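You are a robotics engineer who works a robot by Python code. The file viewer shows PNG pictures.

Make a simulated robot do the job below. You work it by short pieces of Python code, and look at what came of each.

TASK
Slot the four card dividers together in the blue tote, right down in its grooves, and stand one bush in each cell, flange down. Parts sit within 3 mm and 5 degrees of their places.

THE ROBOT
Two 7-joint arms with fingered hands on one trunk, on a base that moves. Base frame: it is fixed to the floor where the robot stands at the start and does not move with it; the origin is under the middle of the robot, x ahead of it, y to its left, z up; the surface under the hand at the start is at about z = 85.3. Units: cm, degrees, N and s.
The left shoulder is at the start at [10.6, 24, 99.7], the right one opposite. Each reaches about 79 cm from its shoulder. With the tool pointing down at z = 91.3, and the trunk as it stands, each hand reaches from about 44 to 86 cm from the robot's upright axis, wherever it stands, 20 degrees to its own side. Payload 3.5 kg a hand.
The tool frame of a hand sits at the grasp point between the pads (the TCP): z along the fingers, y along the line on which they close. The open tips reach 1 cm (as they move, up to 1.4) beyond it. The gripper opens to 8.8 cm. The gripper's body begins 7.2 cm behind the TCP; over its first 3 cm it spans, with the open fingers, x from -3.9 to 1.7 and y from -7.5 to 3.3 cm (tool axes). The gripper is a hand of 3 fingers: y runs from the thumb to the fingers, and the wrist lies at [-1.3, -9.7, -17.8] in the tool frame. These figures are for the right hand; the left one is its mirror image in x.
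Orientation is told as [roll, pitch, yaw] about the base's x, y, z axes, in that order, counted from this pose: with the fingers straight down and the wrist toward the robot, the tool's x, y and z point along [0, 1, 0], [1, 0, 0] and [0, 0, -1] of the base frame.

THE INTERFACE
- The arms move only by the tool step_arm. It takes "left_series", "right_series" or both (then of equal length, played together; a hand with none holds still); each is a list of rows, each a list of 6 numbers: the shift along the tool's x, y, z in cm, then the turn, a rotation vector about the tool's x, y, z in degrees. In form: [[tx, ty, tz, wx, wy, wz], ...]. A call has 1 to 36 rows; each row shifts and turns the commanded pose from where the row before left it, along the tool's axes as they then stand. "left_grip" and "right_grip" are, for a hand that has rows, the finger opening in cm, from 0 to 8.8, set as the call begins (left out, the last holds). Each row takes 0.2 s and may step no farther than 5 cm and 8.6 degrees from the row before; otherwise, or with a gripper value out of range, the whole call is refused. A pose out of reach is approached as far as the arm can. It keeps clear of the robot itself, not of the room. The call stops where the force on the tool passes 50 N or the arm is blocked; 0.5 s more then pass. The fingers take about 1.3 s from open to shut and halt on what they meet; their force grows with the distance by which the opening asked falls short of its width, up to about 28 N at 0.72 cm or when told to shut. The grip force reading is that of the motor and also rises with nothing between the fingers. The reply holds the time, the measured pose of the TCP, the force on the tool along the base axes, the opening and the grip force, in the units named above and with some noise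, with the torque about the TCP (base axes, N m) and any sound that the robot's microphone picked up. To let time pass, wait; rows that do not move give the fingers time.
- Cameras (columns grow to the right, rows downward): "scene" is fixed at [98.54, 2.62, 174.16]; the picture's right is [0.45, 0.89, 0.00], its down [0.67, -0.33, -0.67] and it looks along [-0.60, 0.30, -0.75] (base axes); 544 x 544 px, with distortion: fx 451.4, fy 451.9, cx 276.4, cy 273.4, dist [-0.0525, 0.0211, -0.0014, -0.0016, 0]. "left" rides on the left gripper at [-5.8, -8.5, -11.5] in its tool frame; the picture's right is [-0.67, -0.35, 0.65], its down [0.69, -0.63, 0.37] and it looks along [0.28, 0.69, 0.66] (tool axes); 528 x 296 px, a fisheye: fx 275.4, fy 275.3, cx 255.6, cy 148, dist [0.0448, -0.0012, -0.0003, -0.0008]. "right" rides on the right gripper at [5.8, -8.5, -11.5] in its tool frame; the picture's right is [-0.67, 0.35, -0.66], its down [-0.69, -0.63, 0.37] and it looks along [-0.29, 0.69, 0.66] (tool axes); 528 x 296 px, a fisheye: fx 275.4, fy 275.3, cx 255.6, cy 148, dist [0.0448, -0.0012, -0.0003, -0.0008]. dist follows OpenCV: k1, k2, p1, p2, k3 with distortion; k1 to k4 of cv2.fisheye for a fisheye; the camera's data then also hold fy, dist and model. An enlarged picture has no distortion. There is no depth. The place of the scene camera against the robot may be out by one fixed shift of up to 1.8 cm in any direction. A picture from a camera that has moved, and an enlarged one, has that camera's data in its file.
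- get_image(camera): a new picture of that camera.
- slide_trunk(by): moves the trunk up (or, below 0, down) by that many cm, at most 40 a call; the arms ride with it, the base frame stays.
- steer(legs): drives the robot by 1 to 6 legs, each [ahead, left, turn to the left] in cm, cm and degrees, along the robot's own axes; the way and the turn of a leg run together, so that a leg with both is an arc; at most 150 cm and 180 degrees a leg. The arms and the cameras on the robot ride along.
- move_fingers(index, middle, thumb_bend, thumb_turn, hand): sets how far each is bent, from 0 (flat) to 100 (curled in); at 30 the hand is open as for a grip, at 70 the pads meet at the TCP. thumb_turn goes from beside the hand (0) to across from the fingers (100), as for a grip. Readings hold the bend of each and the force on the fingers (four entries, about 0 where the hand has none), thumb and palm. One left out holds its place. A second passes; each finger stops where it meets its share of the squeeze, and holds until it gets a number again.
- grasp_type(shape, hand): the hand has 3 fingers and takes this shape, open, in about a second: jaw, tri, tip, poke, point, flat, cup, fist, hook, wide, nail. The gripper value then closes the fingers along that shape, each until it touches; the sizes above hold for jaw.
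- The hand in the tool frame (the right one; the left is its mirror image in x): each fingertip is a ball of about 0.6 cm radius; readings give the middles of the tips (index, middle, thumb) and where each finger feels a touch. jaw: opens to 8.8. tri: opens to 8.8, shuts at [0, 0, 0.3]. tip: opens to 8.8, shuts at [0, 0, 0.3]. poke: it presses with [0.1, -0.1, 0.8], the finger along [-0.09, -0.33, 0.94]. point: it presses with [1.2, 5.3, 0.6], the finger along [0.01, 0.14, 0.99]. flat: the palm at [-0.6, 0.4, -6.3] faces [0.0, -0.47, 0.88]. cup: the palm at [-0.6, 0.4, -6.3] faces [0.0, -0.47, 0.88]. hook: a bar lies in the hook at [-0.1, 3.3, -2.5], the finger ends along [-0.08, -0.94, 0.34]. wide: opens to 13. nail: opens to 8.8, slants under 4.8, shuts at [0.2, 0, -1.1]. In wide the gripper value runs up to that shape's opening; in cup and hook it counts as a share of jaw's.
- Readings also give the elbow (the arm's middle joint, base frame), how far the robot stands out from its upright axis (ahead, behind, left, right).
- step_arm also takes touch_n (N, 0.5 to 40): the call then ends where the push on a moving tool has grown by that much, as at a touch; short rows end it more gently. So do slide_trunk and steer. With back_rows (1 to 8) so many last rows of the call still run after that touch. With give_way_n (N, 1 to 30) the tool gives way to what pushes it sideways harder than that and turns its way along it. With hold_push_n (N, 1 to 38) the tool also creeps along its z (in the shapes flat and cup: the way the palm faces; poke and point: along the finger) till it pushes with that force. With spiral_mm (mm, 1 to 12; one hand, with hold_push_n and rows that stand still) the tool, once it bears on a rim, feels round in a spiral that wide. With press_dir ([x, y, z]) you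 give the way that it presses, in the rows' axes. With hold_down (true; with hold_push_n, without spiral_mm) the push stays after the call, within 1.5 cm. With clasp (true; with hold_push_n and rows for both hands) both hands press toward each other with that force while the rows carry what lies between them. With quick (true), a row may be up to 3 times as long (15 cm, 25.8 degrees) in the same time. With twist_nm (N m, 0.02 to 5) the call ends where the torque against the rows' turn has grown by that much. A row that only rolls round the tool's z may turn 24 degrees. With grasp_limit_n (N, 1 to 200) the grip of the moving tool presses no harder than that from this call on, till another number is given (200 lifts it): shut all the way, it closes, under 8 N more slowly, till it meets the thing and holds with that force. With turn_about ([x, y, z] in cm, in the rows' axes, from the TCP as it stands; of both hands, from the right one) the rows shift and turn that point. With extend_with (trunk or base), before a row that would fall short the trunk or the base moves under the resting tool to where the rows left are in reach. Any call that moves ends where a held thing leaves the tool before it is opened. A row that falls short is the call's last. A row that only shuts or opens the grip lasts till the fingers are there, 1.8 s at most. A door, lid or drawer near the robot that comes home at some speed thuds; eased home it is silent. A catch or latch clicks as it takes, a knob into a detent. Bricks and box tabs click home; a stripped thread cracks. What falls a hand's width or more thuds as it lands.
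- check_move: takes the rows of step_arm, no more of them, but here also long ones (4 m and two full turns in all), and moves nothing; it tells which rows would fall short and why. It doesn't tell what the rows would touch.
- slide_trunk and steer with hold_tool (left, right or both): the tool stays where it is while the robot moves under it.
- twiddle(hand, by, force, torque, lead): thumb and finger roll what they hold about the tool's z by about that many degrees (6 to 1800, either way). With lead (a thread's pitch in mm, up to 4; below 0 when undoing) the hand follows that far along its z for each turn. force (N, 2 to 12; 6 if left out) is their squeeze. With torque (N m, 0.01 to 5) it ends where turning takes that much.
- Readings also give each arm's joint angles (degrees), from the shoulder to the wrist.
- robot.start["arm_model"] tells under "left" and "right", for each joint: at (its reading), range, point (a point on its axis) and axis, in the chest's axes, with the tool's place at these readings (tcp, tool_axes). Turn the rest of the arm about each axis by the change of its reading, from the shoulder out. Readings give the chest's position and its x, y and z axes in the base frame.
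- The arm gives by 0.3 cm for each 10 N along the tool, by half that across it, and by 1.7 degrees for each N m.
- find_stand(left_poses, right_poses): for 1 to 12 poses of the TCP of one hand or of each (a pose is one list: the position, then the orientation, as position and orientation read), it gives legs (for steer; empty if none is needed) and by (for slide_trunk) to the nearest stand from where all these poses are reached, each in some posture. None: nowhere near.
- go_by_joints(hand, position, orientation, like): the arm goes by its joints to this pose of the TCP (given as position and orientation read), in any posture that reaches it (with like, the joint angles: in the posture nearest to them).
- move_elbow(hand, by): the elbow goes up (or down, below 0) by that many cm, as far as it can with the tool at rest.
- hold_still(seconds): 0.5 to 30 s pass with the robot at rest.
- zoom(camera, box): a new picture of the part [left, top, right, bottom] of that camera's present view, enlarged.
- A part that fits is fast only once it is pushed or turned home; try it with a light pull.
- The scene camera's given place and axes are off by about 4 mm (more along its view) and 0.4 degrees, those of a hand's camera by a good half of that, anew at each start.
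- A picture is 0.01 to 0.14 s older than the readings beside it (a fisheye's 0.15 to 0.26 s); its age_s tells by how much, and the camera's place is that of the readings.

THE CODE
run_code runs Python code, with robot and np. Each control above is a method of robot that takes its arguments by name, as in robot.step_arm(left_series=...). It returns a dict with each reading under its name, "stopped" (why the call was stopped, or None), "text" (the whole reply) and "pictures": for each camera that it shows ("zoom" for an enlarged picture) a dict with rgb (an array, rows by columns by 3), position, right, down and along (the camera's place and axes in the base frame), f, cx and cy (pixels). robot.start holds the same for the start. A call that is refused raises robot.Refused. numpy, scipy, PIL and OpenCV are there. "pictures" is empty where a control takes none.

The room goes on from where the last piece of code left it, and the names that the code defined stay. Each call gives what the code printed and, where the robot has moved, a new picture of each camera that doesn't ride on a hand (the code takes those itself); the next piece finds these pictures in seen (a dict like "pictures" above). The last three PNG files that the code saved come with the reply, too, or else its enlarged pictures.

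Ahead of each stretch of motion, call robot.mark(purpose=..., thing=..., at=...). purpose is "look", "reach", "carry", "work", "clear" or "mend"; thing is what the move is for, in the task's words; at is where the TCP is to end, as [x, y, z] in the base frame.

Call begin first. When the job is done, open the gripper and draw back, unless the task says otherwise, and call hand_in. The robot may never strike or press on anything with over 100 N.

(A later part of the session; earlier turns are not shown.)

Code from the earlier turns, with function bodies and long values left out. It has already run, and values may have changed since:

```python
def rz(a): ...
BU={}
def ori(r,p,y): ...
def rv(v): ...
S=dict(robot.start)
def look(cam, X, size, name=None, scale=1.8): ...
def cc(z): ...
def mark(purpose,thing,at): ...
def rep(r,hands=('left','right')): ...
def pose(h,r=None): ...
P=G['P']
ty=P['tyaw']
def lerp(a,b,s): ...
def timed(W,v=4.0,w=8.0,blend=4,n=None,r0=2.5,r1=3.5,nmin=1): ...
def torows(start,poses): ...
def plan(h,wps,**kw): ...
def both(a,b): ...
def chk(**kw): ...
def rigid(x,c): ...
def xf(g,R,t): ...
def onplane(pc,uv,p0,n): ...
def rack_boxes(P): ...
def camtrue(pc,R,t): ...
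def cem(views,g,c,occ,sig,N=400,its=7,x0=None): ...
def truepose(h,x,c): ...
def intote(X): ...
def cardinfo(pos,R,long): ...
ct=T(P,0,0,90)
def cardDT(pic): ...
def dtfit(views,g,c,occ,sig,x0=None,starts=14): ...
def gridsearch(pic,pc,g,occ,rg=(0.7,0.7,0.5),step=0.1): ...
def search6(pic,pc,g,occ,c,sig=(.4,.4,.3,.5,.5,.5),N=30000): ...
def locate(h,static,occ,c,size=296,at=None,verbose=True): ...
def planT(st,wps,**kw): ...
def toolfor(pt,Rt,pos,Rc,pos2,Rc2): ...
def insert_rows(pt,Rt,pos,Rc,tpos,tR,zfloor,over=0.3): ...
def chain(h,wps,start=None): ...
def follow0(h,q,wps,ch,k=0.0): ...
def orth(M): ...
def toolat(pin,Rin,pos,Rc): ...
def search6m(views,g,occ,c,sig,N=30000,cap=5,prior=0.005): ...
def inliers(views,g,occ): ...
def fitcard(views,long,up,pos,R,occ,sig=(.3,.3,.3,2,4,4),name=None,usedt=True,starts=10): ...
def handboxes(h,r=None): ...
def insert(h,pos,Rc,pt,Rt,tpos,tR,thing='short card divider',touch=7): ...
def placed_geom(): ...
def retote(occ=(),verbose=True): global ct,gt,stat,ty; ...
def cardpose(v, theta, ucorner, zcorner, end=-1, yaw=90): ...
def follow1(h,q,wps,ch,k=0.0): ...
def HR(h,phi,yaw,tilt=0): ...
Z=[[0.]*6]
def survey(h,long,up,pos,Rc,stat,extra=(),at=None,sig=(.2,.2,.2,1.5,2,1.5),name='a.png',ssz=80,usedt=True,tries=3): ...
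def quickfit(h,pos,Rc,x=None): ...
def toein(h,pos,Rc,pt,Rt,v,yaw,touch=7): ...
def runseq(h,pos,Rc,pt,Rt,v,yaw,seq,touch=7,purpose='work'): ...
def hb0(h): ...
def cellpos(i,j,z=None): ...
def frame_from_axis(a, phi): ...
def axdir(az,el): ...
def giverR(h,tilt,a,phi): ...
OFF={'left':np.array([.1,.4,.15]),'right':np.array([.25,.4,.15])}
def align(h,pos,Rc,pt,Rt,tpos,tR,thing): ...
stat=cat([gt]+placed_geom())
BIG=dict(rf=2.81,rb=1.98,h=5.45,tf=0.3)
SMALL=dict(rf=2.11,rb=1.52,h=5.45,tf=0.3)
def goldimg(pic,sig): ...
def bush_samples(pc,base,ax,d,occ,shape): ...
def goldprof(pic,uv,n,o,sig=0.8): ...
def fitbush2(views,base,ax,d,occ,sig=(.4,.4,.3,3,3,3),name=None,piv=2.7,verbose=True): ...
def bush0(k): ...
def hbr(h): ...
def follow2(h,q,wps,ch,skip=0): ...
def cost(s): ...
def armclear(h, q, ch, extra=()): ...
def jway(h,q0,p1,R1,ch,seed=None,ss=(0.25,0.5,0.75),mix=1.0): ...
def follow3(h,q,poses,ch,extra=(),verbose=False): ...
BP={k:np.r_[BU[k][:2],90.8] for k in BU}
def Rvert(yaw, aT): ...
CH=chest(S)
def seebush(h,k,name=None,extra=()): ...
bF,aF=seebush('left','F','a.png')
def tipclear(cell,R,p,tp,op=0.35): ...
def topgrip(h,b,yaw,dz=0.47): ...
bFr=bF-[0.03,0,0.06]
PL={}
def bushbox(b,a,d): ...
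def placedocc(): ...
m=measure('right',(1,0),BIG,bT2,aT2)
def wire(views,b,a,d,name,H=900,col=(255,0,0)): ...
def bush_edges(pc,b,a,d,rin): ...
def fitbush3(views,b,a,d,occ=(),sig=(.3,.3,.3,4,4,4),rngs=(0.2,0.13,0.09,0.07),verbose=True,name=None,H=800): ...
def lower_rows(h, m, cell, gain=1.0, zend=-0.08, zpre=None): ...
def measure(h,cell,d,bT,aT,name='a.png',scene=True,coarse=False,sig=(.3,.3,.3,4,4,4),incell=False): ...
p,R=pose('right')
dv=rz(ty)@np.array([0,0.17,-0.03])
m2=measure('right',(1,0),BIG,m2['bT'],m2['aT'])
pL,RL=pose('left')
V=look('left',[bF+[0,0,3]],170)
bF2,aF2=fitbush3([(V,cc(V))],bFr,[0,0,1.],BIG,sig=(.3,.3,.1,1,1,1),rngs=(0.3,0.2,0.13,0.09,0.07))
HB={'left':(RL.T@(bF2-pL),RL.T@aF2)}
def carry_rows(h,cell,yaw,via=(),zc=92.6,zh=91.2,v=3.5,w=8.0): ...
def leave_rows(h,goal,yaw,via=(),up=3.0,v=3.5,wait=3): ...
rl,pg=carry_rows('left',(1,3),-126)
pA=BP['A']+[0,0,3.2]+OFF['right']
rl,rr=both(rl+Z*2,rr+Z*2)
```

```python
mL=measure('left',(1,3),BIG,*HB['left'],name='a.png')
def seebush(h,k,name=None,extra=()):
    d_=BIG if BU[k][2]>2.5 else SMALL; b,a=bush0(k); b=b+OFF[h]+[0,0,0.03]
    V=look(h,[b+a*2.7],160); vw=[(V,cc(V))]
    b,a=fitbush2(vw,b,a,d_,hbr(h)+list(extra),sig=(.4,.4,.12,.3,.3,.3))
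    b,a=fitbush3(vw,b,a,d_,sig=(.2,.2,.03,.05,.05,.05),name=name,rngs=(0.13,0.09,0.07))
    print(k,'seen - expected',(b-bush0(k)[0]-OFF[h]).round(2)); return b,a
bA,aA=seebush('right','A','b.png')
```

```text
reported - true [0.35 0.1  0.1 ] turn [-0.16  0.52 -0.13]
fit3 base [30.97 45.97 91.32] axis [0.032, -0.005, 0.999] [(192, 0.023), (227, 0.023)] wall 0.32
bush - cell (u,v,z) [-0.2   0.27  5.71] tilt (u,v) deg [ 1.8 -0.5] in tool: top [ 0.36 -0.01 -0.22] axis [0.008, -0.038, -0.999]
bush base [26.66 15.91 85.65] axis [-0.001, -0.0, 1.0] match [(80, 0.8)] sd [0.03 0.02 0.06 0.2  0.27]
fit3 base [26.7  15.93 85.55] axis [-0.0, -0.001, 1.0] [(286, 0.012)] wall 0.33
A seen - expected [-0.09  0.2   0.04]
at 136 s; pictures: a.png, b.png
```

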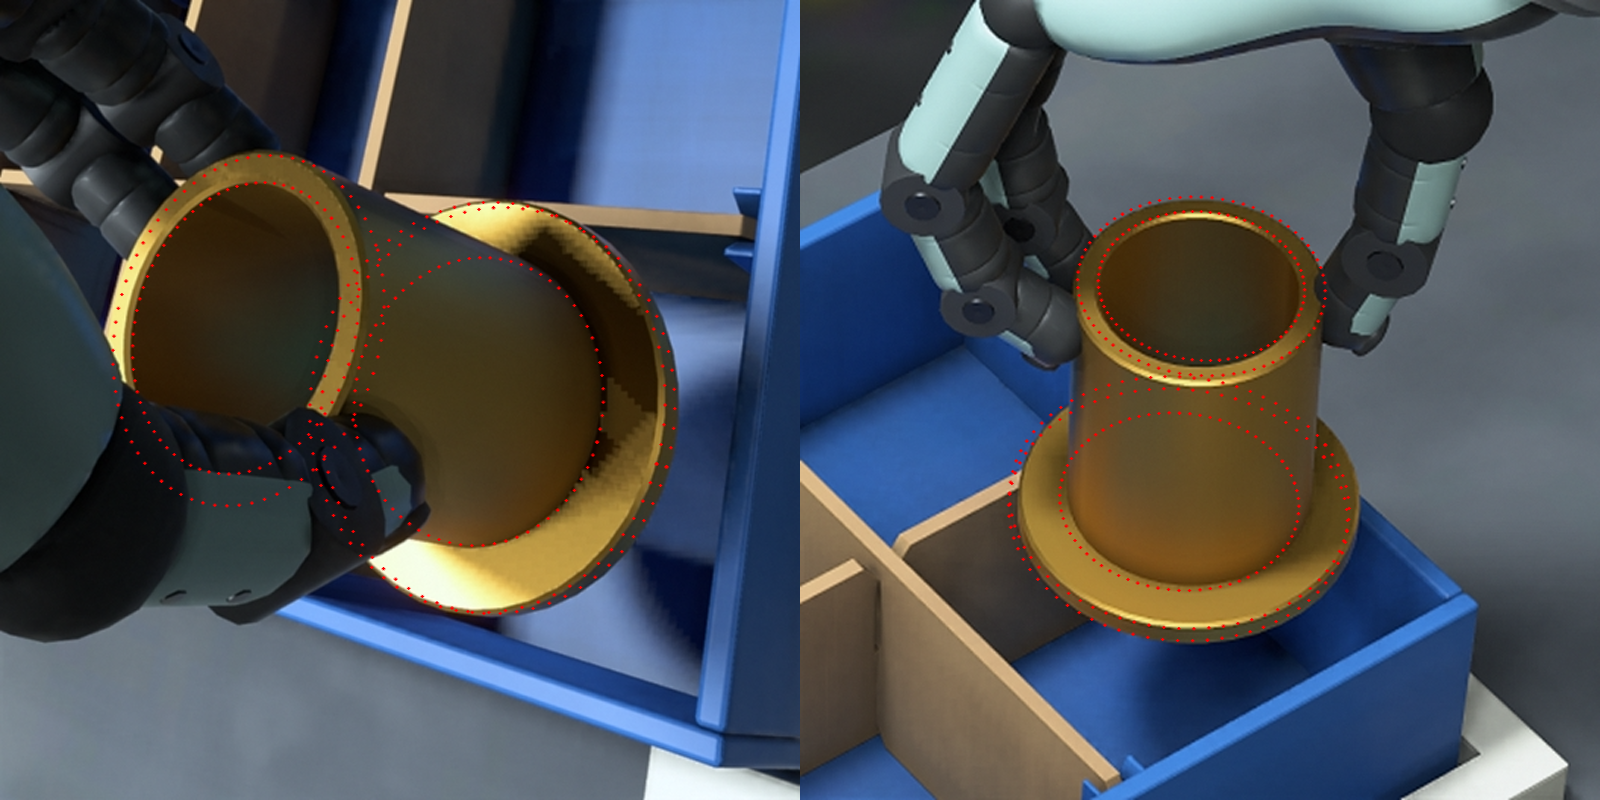

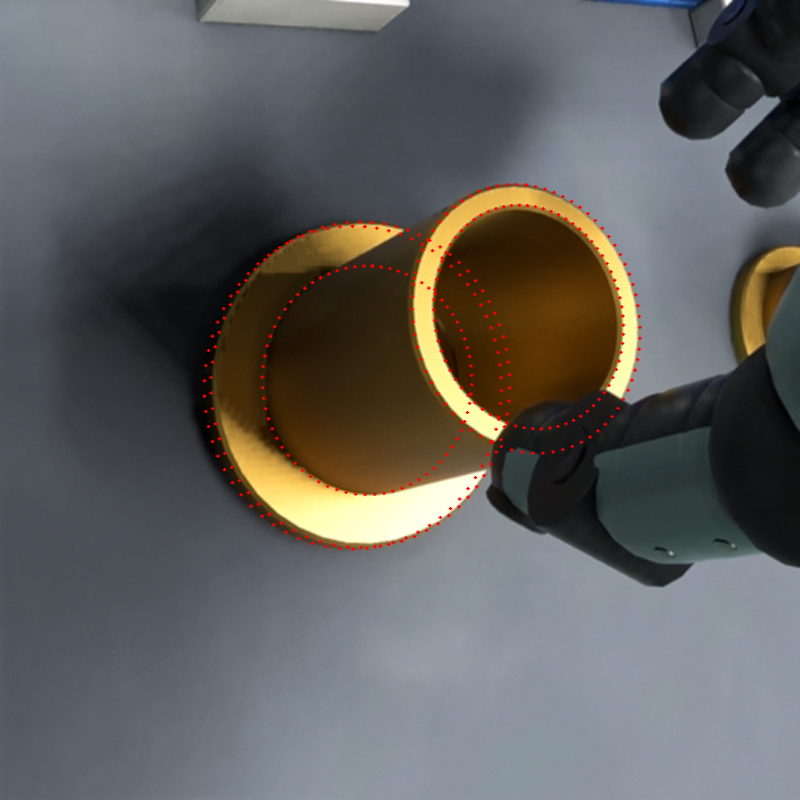

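```python
oc=handboxes('left')+handboxes('right')+bushbox(mL['b'],mL['a'],BIG)+placedocc()
retote(oc); print(P['tx'],P['ty'],P['tyaw'])
mL=measure('left',(1,3),BIG,mL['bT'],mL['aT'],name='a.png')
for v in mL['views']:
    b_,a_=fitbush3([v],mL['b'],mL['a'],BIG,sig=(.3,.3,.03,3,3,3),rngs=(0.25,0.2,0.13,0.09,0.07)); print(((b_-cellpos(1,3))@rz(ty)).round(2),np.degrees((a_@rz(ty))[:2]).round(1))
zs=look('scene',[cellpos(1,0,89)],52); bG,aG=fitbush3([(zs,cc(zs))],PL[(1,0)][0],[0,0,1.],BIG,list(stat[1]),sig=(.3,.3,.01,.05,.05,.05),name='b.png'); print('G',((bG-cellpos(1,0))@rz(ty)).round(2))
```

```text
fit [ 0.    0.02  0.    0.    0.   -0.06] sd [0.01 0.01 0.   0.01 0.01 0.03] n/med [(783, 0.25)]
29.223374741303115 36.531689792344785 8.520612333182568
reported - true [0.33 0.08 0.1 ] turn [-0.17  0.47 -0.06]
fit3 base [30.99 46.11 91.39] axis [0.046, -0.055, 0.997] [(210, 0.029), (329, 0.018)] wall 0.33
bush - cell (u,v,z) [-0.17  0.39  5.78] tilt (u,v) deg [ 2.2 -3.5] in tool: top [ 0.5   0.06 -0.28] axis [0.048, -0.006, -0.999]
fit3 base [30.98 45.99 91.39] axis [0.035, -0.038, 0.999] [(249, 0.018)] wall 0.34
[-0.2   0.28  5.78] [ 1.7 -2.5]
fit3 base [31.01 46.15 91.41] axis [0.055, -0.066, 0.996] [(344, 0.018)] wall 0.38
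[-0.15  0.43  5.8 ] [ 2.5 -4.2]
fit3 base [33.9  28.23 85.64] axis [0.0, -0.0, 1.0] [(227, 0.023)] wall 0.35
G [ 0.05 -0.08  0.04]
at 136 s; pictures: a.png, b.png
```

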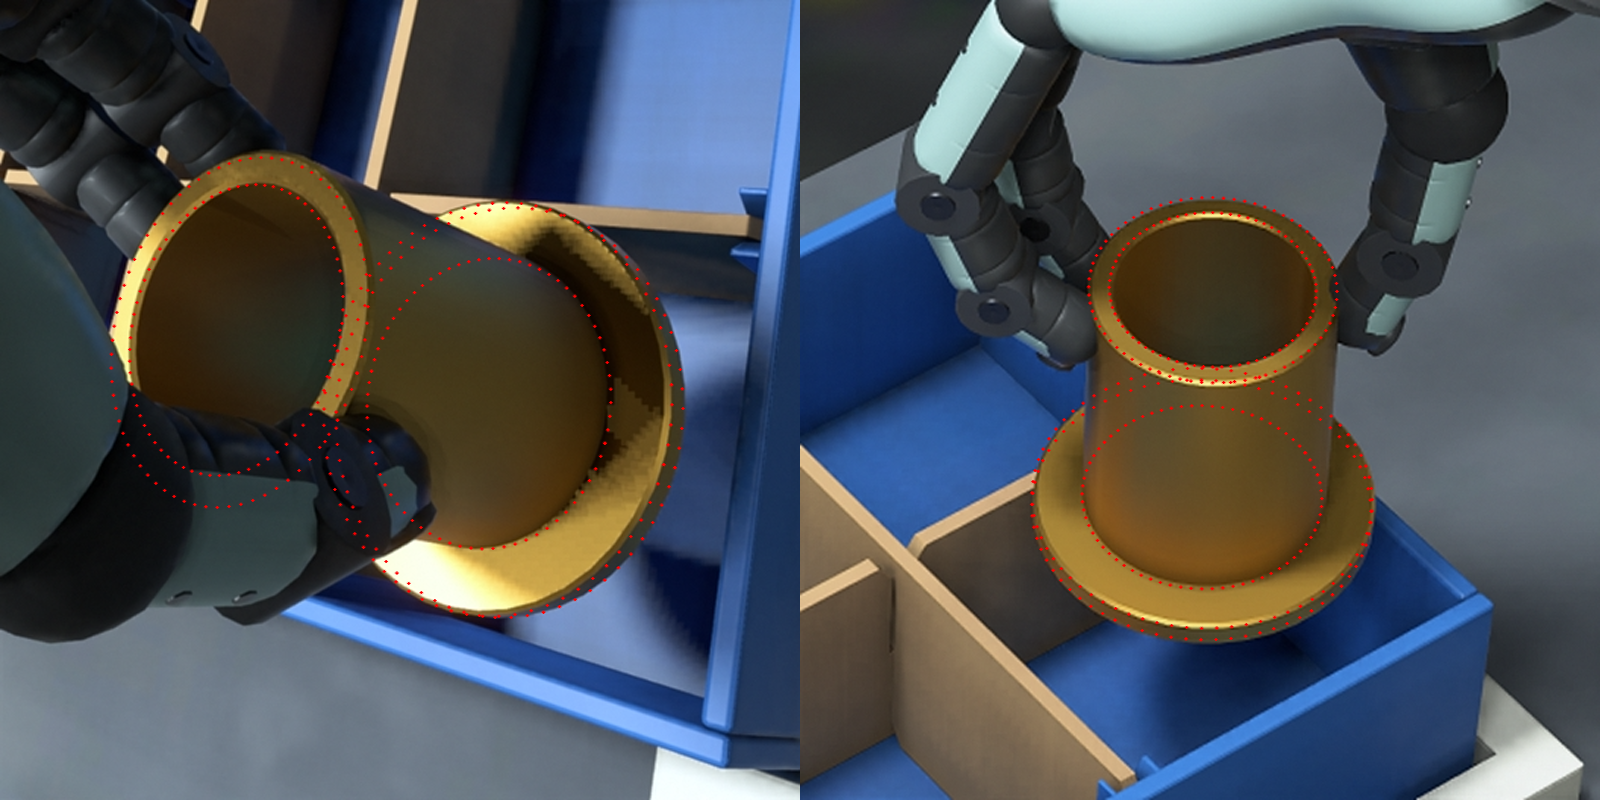

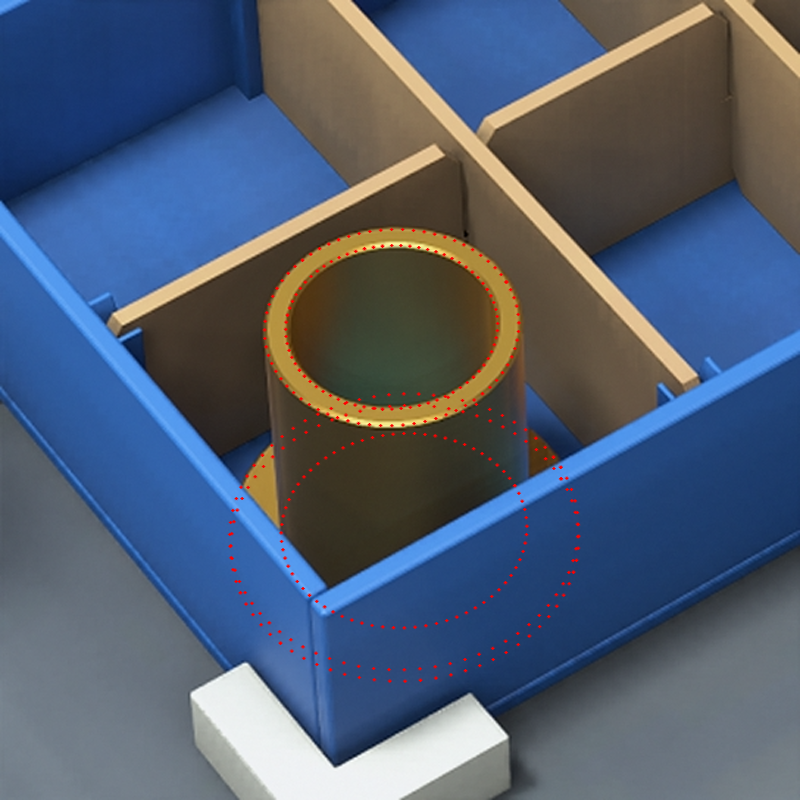

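```python
PL[(1,0)]=(bG,BIG)
def setm(m,duv=None,tilt=None,cell=None):
    m=dict(m)
    if duv is not None: m['b']=np.r_[(cellpos(*cell)+rz(ty)@np.r_[duv,0])[:2],m['b'][2]]
    if tilt is not None: a=rz(ty)@np.r_[np.radians(tilt),1]; m['a']=a/np.linalg.norm(a)
    m['bT']=m['Rt'].T@(m['b']-m['pt']); m['aT']=m['Rt'].T@m['a']; return m
mL=setm(mL,(-0.18,0.35),(2.0,-3.0),(1,3))
rl,end=lower_rows('left',mL,(1,3),zend=-0.15,zpre=90.75); print(len(rl),end)
pa,Ra=topgrip('right',bA,53,dz=0.5)
rr=Z*2+plan('right',[(pa,Ra)],v=0.8,nmin=7)
rl,rr=both(rl+Z*2,rr+Z*2)
if chk(left_series=rl,right_series=rr):
    mark('carry','bush (large) into its end cell',end)
    r=rep(robot.step_arm(left_series=rl,right_series=rr,right_grip=5.4,touch_n=5))
    mL2=measure('left',(1,3),BIG,mL['bT'],mL['aT'],name='a.png')
    V=look('right',[bA+[0,0,3]],170,'b.png')
```

```text
14 [31.21 46.17 90.71]
t 140.2 stopped: stopped in row 15 (left hand): the force on the tool changed by as much as was asked; the commanded pose now lies on the row's line, as far along as the tool got
left pos [31.21, 46.27, 90.95] ori [2.2, -0.1, -126.0] F [1.0, 0.4, -0.2] T [0.04, -0.03, 0.02] w 3.09 gf 12.2
   tips [[-0.48, 1.97, 0.33], [0.88, 2.0, 0.33], [-0.04, -2.45, 0.34]] ff [6.6, 4.8, 0.0, 0.0, 10.9, 0.0] q [31.9, 59.9, -42.0, 119.3, 118.8, -85.4, -39.2] elbow [23.9, 79.17, 109.12]
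right pos [26.81, 16.01, 90.46] ori [-0.3, -0.2, 52.7] F [1.3, 0.4, 0.4] T [0.01, -0.01, 0.0] w 5.33 gf 0.0
   tips [[0.42, 3.28, 0.26], [-1.01, 3.29, 0.35], [-0.04, -3.42, 0.32]] ff [0.0, 0.0, 0.1, 0.0, 0.0, 0.1] q [77.9, 69.6, -105.2, 131.0, 46.9, -30.1, 46.8] elbow [11.2, -14.22, 123.8]
  * left_touch : [[-0.41, 1.65, 0.31], [0.84, 1.69, 0.26], [0.01, -1.97, 0.29]]
  * left joints allow a turn about the tool's z of : [210.0, -90.0]
  * right joints allow a turn about the tool's z of : [80.0, -30.0]
  * stopped in row 15 (left hand) : the force on the tool changed by as much as was asked; the commanded pose now lies on the row's line, as far along as the tool got
reported - true [0.47 0.29 0.3 ] turn [-0.06  0.32 -0.06]
fit3 base [31.2  45.77 85.64] axis [0.011, 0.0, 1.0] [(148, 0.012), (195, 0.018)] wall 0.37
bush - cell (u,v,z) [-0.01  0.02  0.03] tilt (u,v) deg [ 0.6 -0.1] in tool: top [ 0.56 -0.14 -0.41] axis [0.051, -0.009, -0.999]
at 140 s; pictures: scene, a.png, b.png
```

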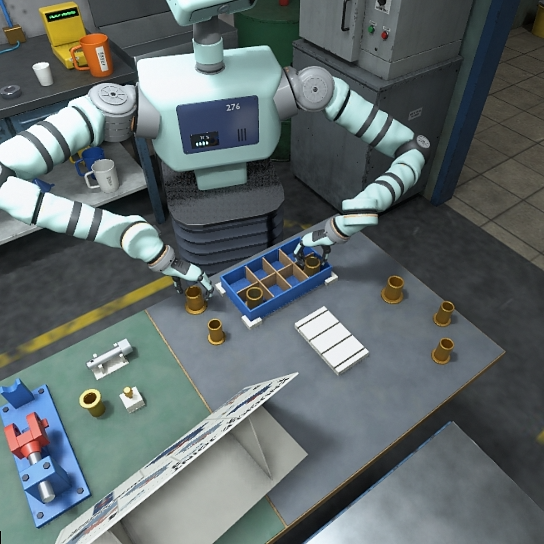

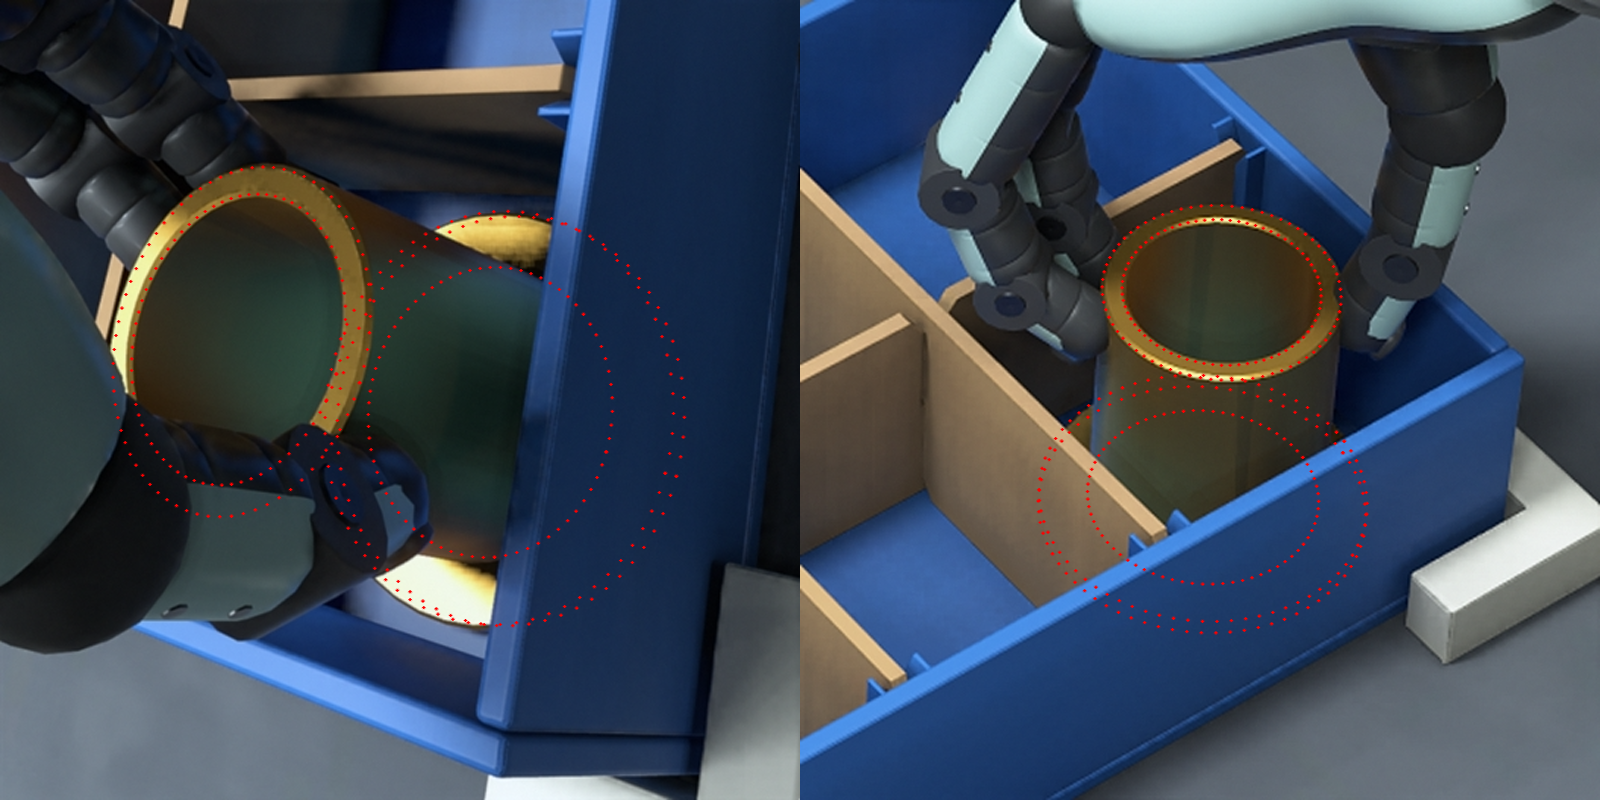

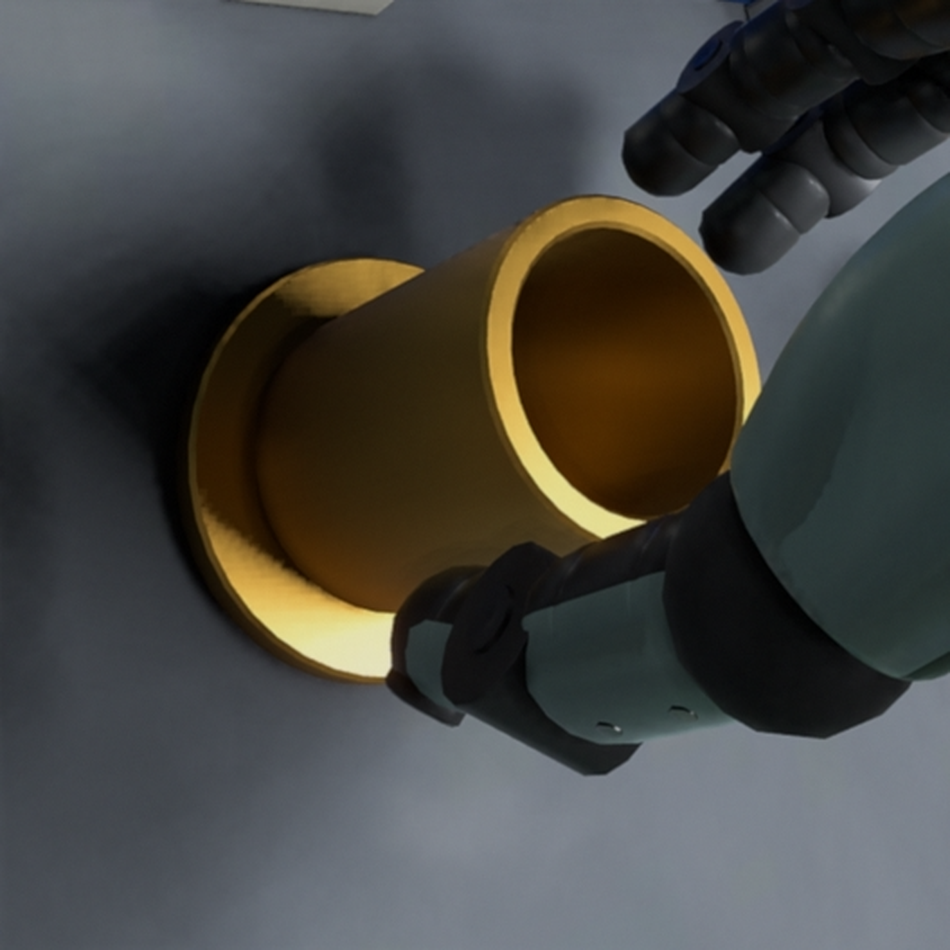

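```python
PL[(1,3)]=(mL2['b'],BIG)
p,R=pose('right'); HB['right']=(R.T@(bA-p),R.T@np.array([0,0,1.])); print(HB['right'])
rr,pg=carry_rows('right',(-1,0),57,zc=91.9,zh=91.1,v=3.0); rr=Z*6+rr
pC=BP['C']+[0,0,3.2]+np.array([0.3,0.3,0.2])
rl=leave_rows('left',pC,-118)
print(len(rl),len(rr)); rl,rr=both(rl+Z*2,rr+Z*2)
if chk(left_series=rl,right_series=rr):
    mark('carry','bush (large) to its end cell',pg)
    r=rep(robot.step_arm(left_series=rl,right_series=rr,left_grip=4.45,right_grip=0,grasp_limit_n=12))
    mR=measure('right',(-1,0),BIG,*HB['right'],name='a.png',coarse=True)
    OFF['left']=np.array([0.3,0.3,0.2]); bC,aC=seebush('left','C','b.png')
```

```text
(array([ 0.06, -0.15,  4.91]), array([-0.01,  0.  , -1.  ]))
right {'m': 8, 'clear': 18.5, 'e': 0.0, 'jump': 6, 'tot': 37, 'n': 10, 'q': [90.0, 51.0, -99.0, 132.0, 57.0, -45.0, 64.0]}
left {'m': 18, 'clear': 14.0, 'e': 0.0, 'jump': 7, 'tot': 46, 'n': 11, 'q': [41.0, 67.0, -37.0, 80.0, 146.0, -106.0, -59.0]}
14 16
t 144.9 stopped: None
left pos [46.41, 61.27, 94.27] ori [0.0, 0.0, -118.1] F [0.7, -0.4, 0.4] T [-0.01, 0.01, -0.01] w 4.39 gf 0.0
   tips [[-0.5, 2.74, 0.35], [0.96, 2.8, 0.34], [-0.02, -2.89, 0.35]] ff [0.0, 0.1, 0.1, 0.0, 0.1, 0.1] q [40.2, 67.5, -37.5, 81.1, 145.1, -104.8, -59.2] elbow [25.4, 80.25, 114.66]
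right pos [27.61, 27.93, 96.2] ori [-0.2, 0.1, 56.7] F [0.9, 0.1, -2.9] T [-0.01, 0.01, 0.0] w 3.15 gf 11.2
   tips [[0.57, 2.11, 0.28], [-0.94, 1.96, 0.26], [0.14, -2.52, 0.17]] ff [8.0, 3.3, 0.0, 0.0, 11.4, 0.0] q [89.1, 50.5, -99.1, 132.1, 56.6, -45.5, 64.0] elbow [19.77, -6.68, 125.89]
  * left_mean force : [-0.15, -0.29, -0.15]
  * right_mean force : [-0.31, 0.48, -2.62]
  * right_touch : [[0.52, 1.75, 0.22], [-0.82, 1.58, 0.38], [0.06, -2.08, 0.14]]
  * left joints allow a turn about the tool's z of : [170.0, -170.0]
  * right joints allow a turn about the tool's z of : [70.0, -20.0]
reported - true [0.29 0.53 0.29] turn [-0.08 -0.31 -0.03]
bush base [27.35 27.42 91.12] axis [0.002, -0.001, 1.0] match [(73, 0.52), (92, 0.53)] sd [0.01 0.01 0.02 0.23 0.49]
fit3 base [27.28 27.47 91.03] axis [0.011, -0.013, 1.0] [(247, 0.023), (329, 0.018)] wall 0.37
bush - cell (u,v,z) [0.08 0.14 5.42] tilt (u,v) deg [ 0.5 -0.8] in tool: top [-0.02  0.01 -0.57] axis [-0.015, -0.008, -1.0]
bush base [46.32 61.3  85.67] axis [0.005, 0.001, 1.0] match [(80, 0.85)] sd [0.01 0.03 0.07 0.29 0.19]
fit3 base [46.32 61.25 85.59] axis [0.004, 0.001, 1.0] [(269, 0.012)] wall 0.33
C seen - expected [-0.17 -0.07  0.03]
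at 145 s; pictures: scene, a.png, b.png
```

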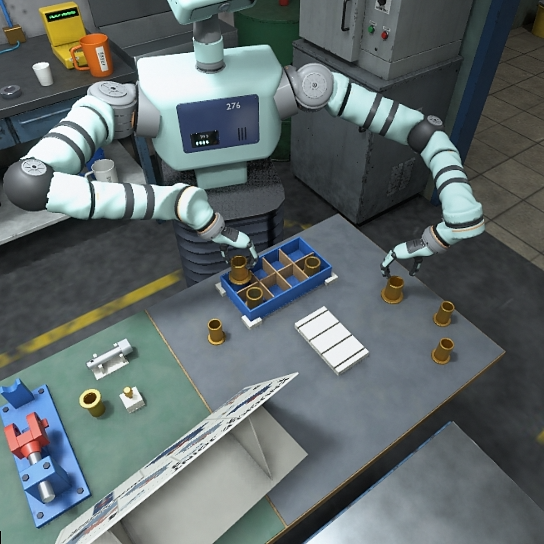

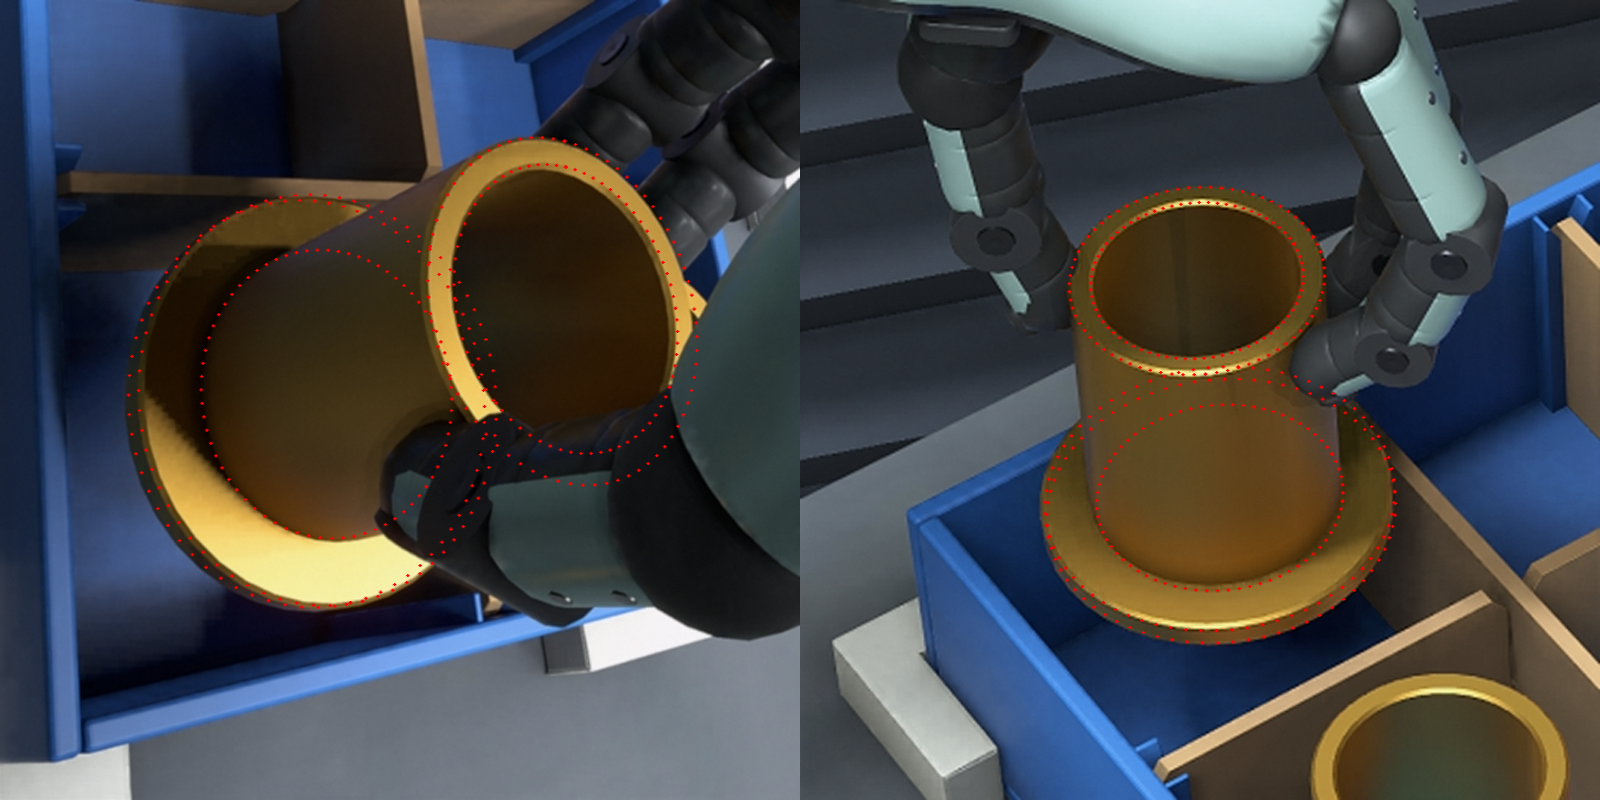

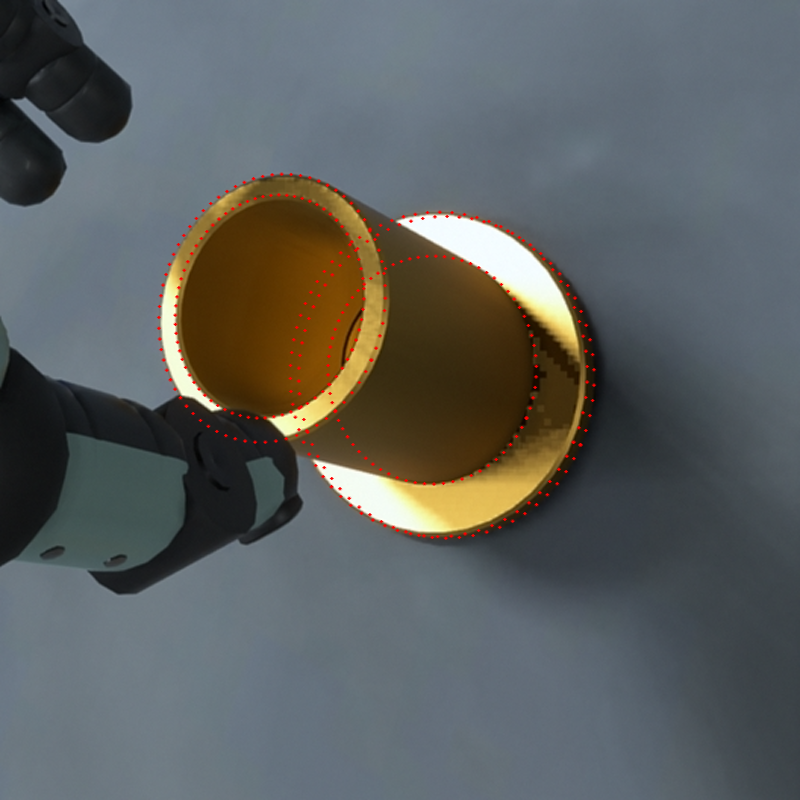

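```python
def lower_rows(h,m,cell,zend=-0.12):
    b,a,pt,Rt=m['b'],m['a'],m['pt'],m['Rt']; w=np.cross(a,[0,0,1.]); s=np.linalg.norm(w); th=np.degrees(np.arcsin(s))
    M=rv(w/s*th) if th>0.8 else np.eye(3)
    def at(z): return cellpos(*cell,z)+M@(pt-b),M@Rt
    ps=[lerp((pt,Rt),at(90.45),0.4),at(90.45)]+timed([at(90.45),at(P['fl']+0.35)],v=0.9,r0=1,r1=2.5)+[at(P['fl']+z) for z in (0.2,0.06,zend)]
    return torows((pt,Rt),ps),ps[-1][0]+(m['p']-pt)
rr,end=lower_rows('right',mR,(-1,0)); print(len(rr),end)
pc_,Rc_=topgrip('left',bC,-118,dz=0.55)
rl=Z*2+plan('left',[(pc_,Rc_)],v=0.8,nmin=7)
rl,rr=both(rl+Z*2,rr+Z*2)
if chk(left_series=rl,right_series=rr):
    mark('carry','bush (large) into its end cell',end)
    r=rep(robot.step_arm(left_series=rl,right_series=rr,left_grip=5.4,touch_n=5))
    mR2=measure('right',(-1,0),BIG,mR['bT'],mR['aT'],name='a.png')
    bC2,_=seebush('left','C','b.png'); p,R=pose('left'); print('C top in tool',R.T@(bC2+[0,0,5.45]-p))
```

```text
12 [27.5  27.84 90.66]
t 148.8 stopped: stopped in row 14 (right hand): the force on the tool changed by as much as was asked; the commanded pose now lies on the row's line, as far along as the tool got
left pos [46.23, 61.28, 90.3] ori [0.0, 0.0, -118.1] F [0.5, 0.5, 1.1] T [0.02, 0.02, 0.0] w 5.35 gf 0.0
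   tips [[-0.43, 3.18, 0.26], [0.91, 3.32, 0.32], [0.04, -3.26, 0.31]] ff [0.1, 0.0, 0.1, 0.0, 0.0, 0.0] q [37.5, 63.9, -37.5, 78.2, 140.7, -102.5, -63.3] elbow [25.24, 79.5, 112.8]
right pos [27.41, 27.77, 90.85] ori [-1.3, 0.1, 57.3] F [0.4, -0.9, -0.7] T [0.05, -0.03, 0.03] w 3.11 gf 12.1
   tips [[0.42, 2.03, 0.35], [-0.94, 1.96, 0.26], [-0.05, -2.49, 0.31]] ff [7.5, 3.7, 0.0, 0.0, 11.4, 0.1] q [79.8, 47.1, -99.9, 127.9, 47.0, -46.7, 63.9] elbow [19.97, -6.7, 120.87]
  * left_mean force : [-0.47, 0.08, 0.14]
  * right_mean force : [0.54, -1.55, 1.89]
  * right_touch : [[0.46, 1.84, 0.35], [-0.82, 1.63, 0.35], [0.06, -2.08, 0.28]]
  * left joints allow a turn about the tool's z of : [170.0, -180.0]
  * right joints allow a turn about the tool's z of : [80.0, -30.0]
  * stopped in row 14 (right hand) : the force on the tool changed by as much as was asked; the commanded pose now lies on the row's line, as far along as the tool got
reported - true [0.21 0.42 0.44] turn [-0.19 -0.03 -0.01]
fit3 base [27.11 27.29 85.61] axis [0.011, -0.01, 1.0] [(175, 0.023), (218, 0.012)] wall 0.38
bush - cell (u,v,z) [-0.12 -0.01 -0.  ] tilt (u,v) deg [ 0.5 -0.6] in tool: top [-0.05 -0.12 -0.65] axis [-0.035, -0.001, -0.999]
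bush base [46.46 61.2  85.72] axis [0.002, 0.0, 1.0] match [(63, 0.81)] sd [0.01 0.04 0.08 0.29 0.18]
fit3 base [46.46 61.16 85.69] axis [0.002, 0.0, 1.0] [(249, 0.018)] wall 0.32
C seen - expected [-0.02 -0.16  0.13]
C top in tool [ 0.26 -0.   -0.84]
at 149 s; pictures: scene, a.png, b.png
```

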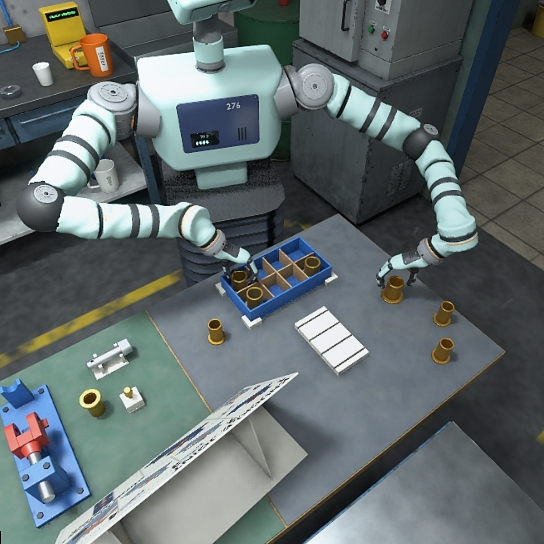

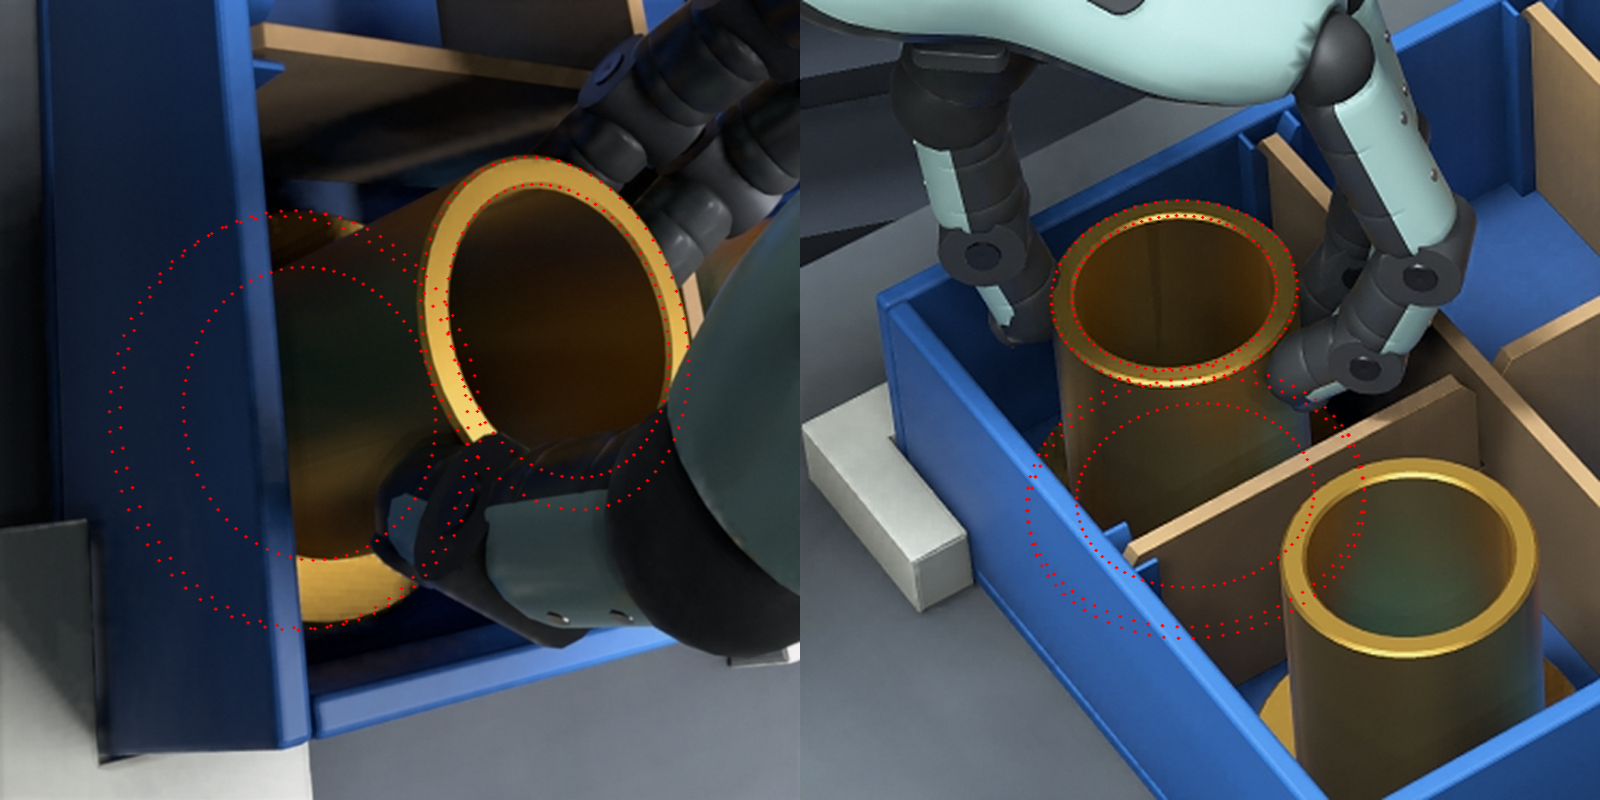

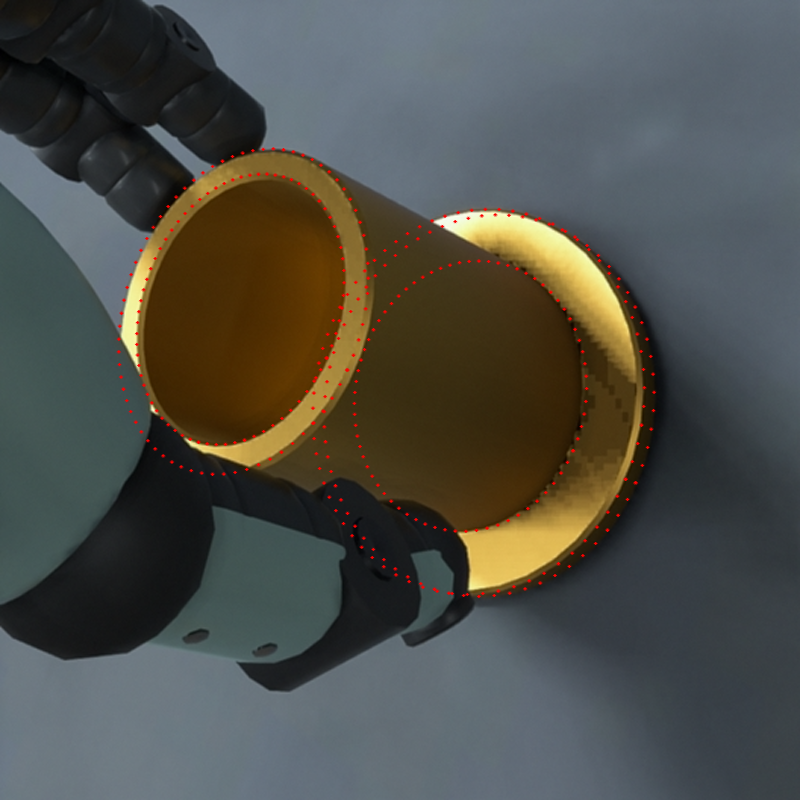

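```python
PL[(-1,0)]=(mR2['b'],BIG)
p,R=pose('left'); HB['left']=(R.T@(bC2-p-[0,0,0.2]),R.T@np.array([0,0,1.])); print(HB['left'])
rl,pg=carry_rows('left',(-1,3),-126,zc=92.5,zh=91.2,v=3.3); rl=[[0,0,-0.2,0,0,0]]+Z*5+rl
pB=BP['B']+[0,0,3.2]+OFF['right']
rr=leave_rows('right',pB,42)
print(len(rl),len(rr)); rl,rr=both(rl+Z*2,rr+Z*2)
if chk(left_series=rl,right_series=rr):
    mark('carry','bush (large) to its end cell',pg)
    r=rep(robot.step_arm(left_series=rl,right_series=rr,left_grip=0,right_grip=4.4,grasp_limit_n=12))
    mL=measure('left',(-1,3),BIG,*HB['left'],name='a.png',coarse=True)
    bB,aB=seebush('right','B','b.png')
```

```text
(array([ 0.26, -0.  ,  4.81]), array([ 0.,  0., -1.]))
left {'m': 8, 'clear': 18.5, 'e': 0.0, 'jump': 8, 'tot': 64, 'n': 14, 'q': [36.0, 65.0, -43.0, 135.0, 119.0, -83.0, -24.0]}
right {'m': 14, 'clear': 13.8, 'e': 0.0, 'jump': 4, 'tot': 24, 'n': 9, 'q': [91.0, 59.0, -107.0, 113.0, 67.0, -28.0, 46.0]}
20 12
t 153.3 stopped: None
left pos [24.75, 45.12, 96.44] ori [0.1, 0.1, -125.8] F [1.1, 0.1, -3.3] T [0.0, 0.04, 0.02] w 3.25 gf 11.5
   tips [[-0.63, 2.19, 0.31], [0.91, 2.11, 0.32], [0.0, -2.45, 0.24]] ff [7.7, 3.9, 0.1, 0.0, 11.3, 0.0] q [35.6, 65.0, -44.0, 135.6, 118.2, -82.1, -24.0] elbow [24.6, 80.18, 112.47]
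right pos [38.11, 16.6, 94.1] ori [0.0, -0.2, 41.9] F [0.4, 0.6, -0.4] T [-0.01, -0.01, -0.02] w 4.34 gf 0.0
   tips [[0.52, 2.87, 0.43], [-0.86, 2.84, 0.3], [0.03, -2.89, 0.31]] ff [0.1, 0.0, 0.1, 0.1, 0.0, 0.0] q [89.6, 59.2, -105.8, 113.2, 65.9, -28.2, 45.9] elbow [16.91, -9.98, 127.36]
  * left_mean force : [0.21, 0.11, -3.26]
  * left_touch : [[-0.55, 1.84, 0.27], [0.81, 1.77, 0.28], [-0.1, -2.0, 0.2]]
  * right_mean force : [-0.6, -0.39, -0.05]
  * left joints allow a turn about the tool's z of : [180.0, -20.0]
  * right joints allow a turn about the tool's z of : [90.0, 0.0]
reported - true [0.49 0.24 0.32] turn [-0.09  0.31  0.01]
bush base [24.31 44.91 91.17] axis [0.005, -0.008, 1.0] match [(71, 0.63), (95, 0.71)] sd [0.01 0.01 0.01 0.35 0.21]
fit3 base [24.27 44.9  91.13] axis [0.015, -0.011, 1.0] [(245, 0.023), (347, 0.023)] wall 0.35
bush - cell (u,v,z) [-0.32  0.19  5.52] tilt (u,v) deg [ 0.8 -0.8] in tool: top [ 0.1  -0.02 -0.45] axis [0.024, -0.006, -1.0]
bush base [37.87 16.86 85.7 ] axis [-0.001, 0.002, 1.0] match [(97, 0.82)] sd [0.03 0.01 0.06 0.18 0.28]
fit3 base [37.91 16.87 85.59] axis [-0.002, 0.002, 1.0] [(324, 0.018)] wall 0.23
B seen - expected [-0.15  0.1   0.08]
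at 153 s; pictures: scene, a.png, b.png
```

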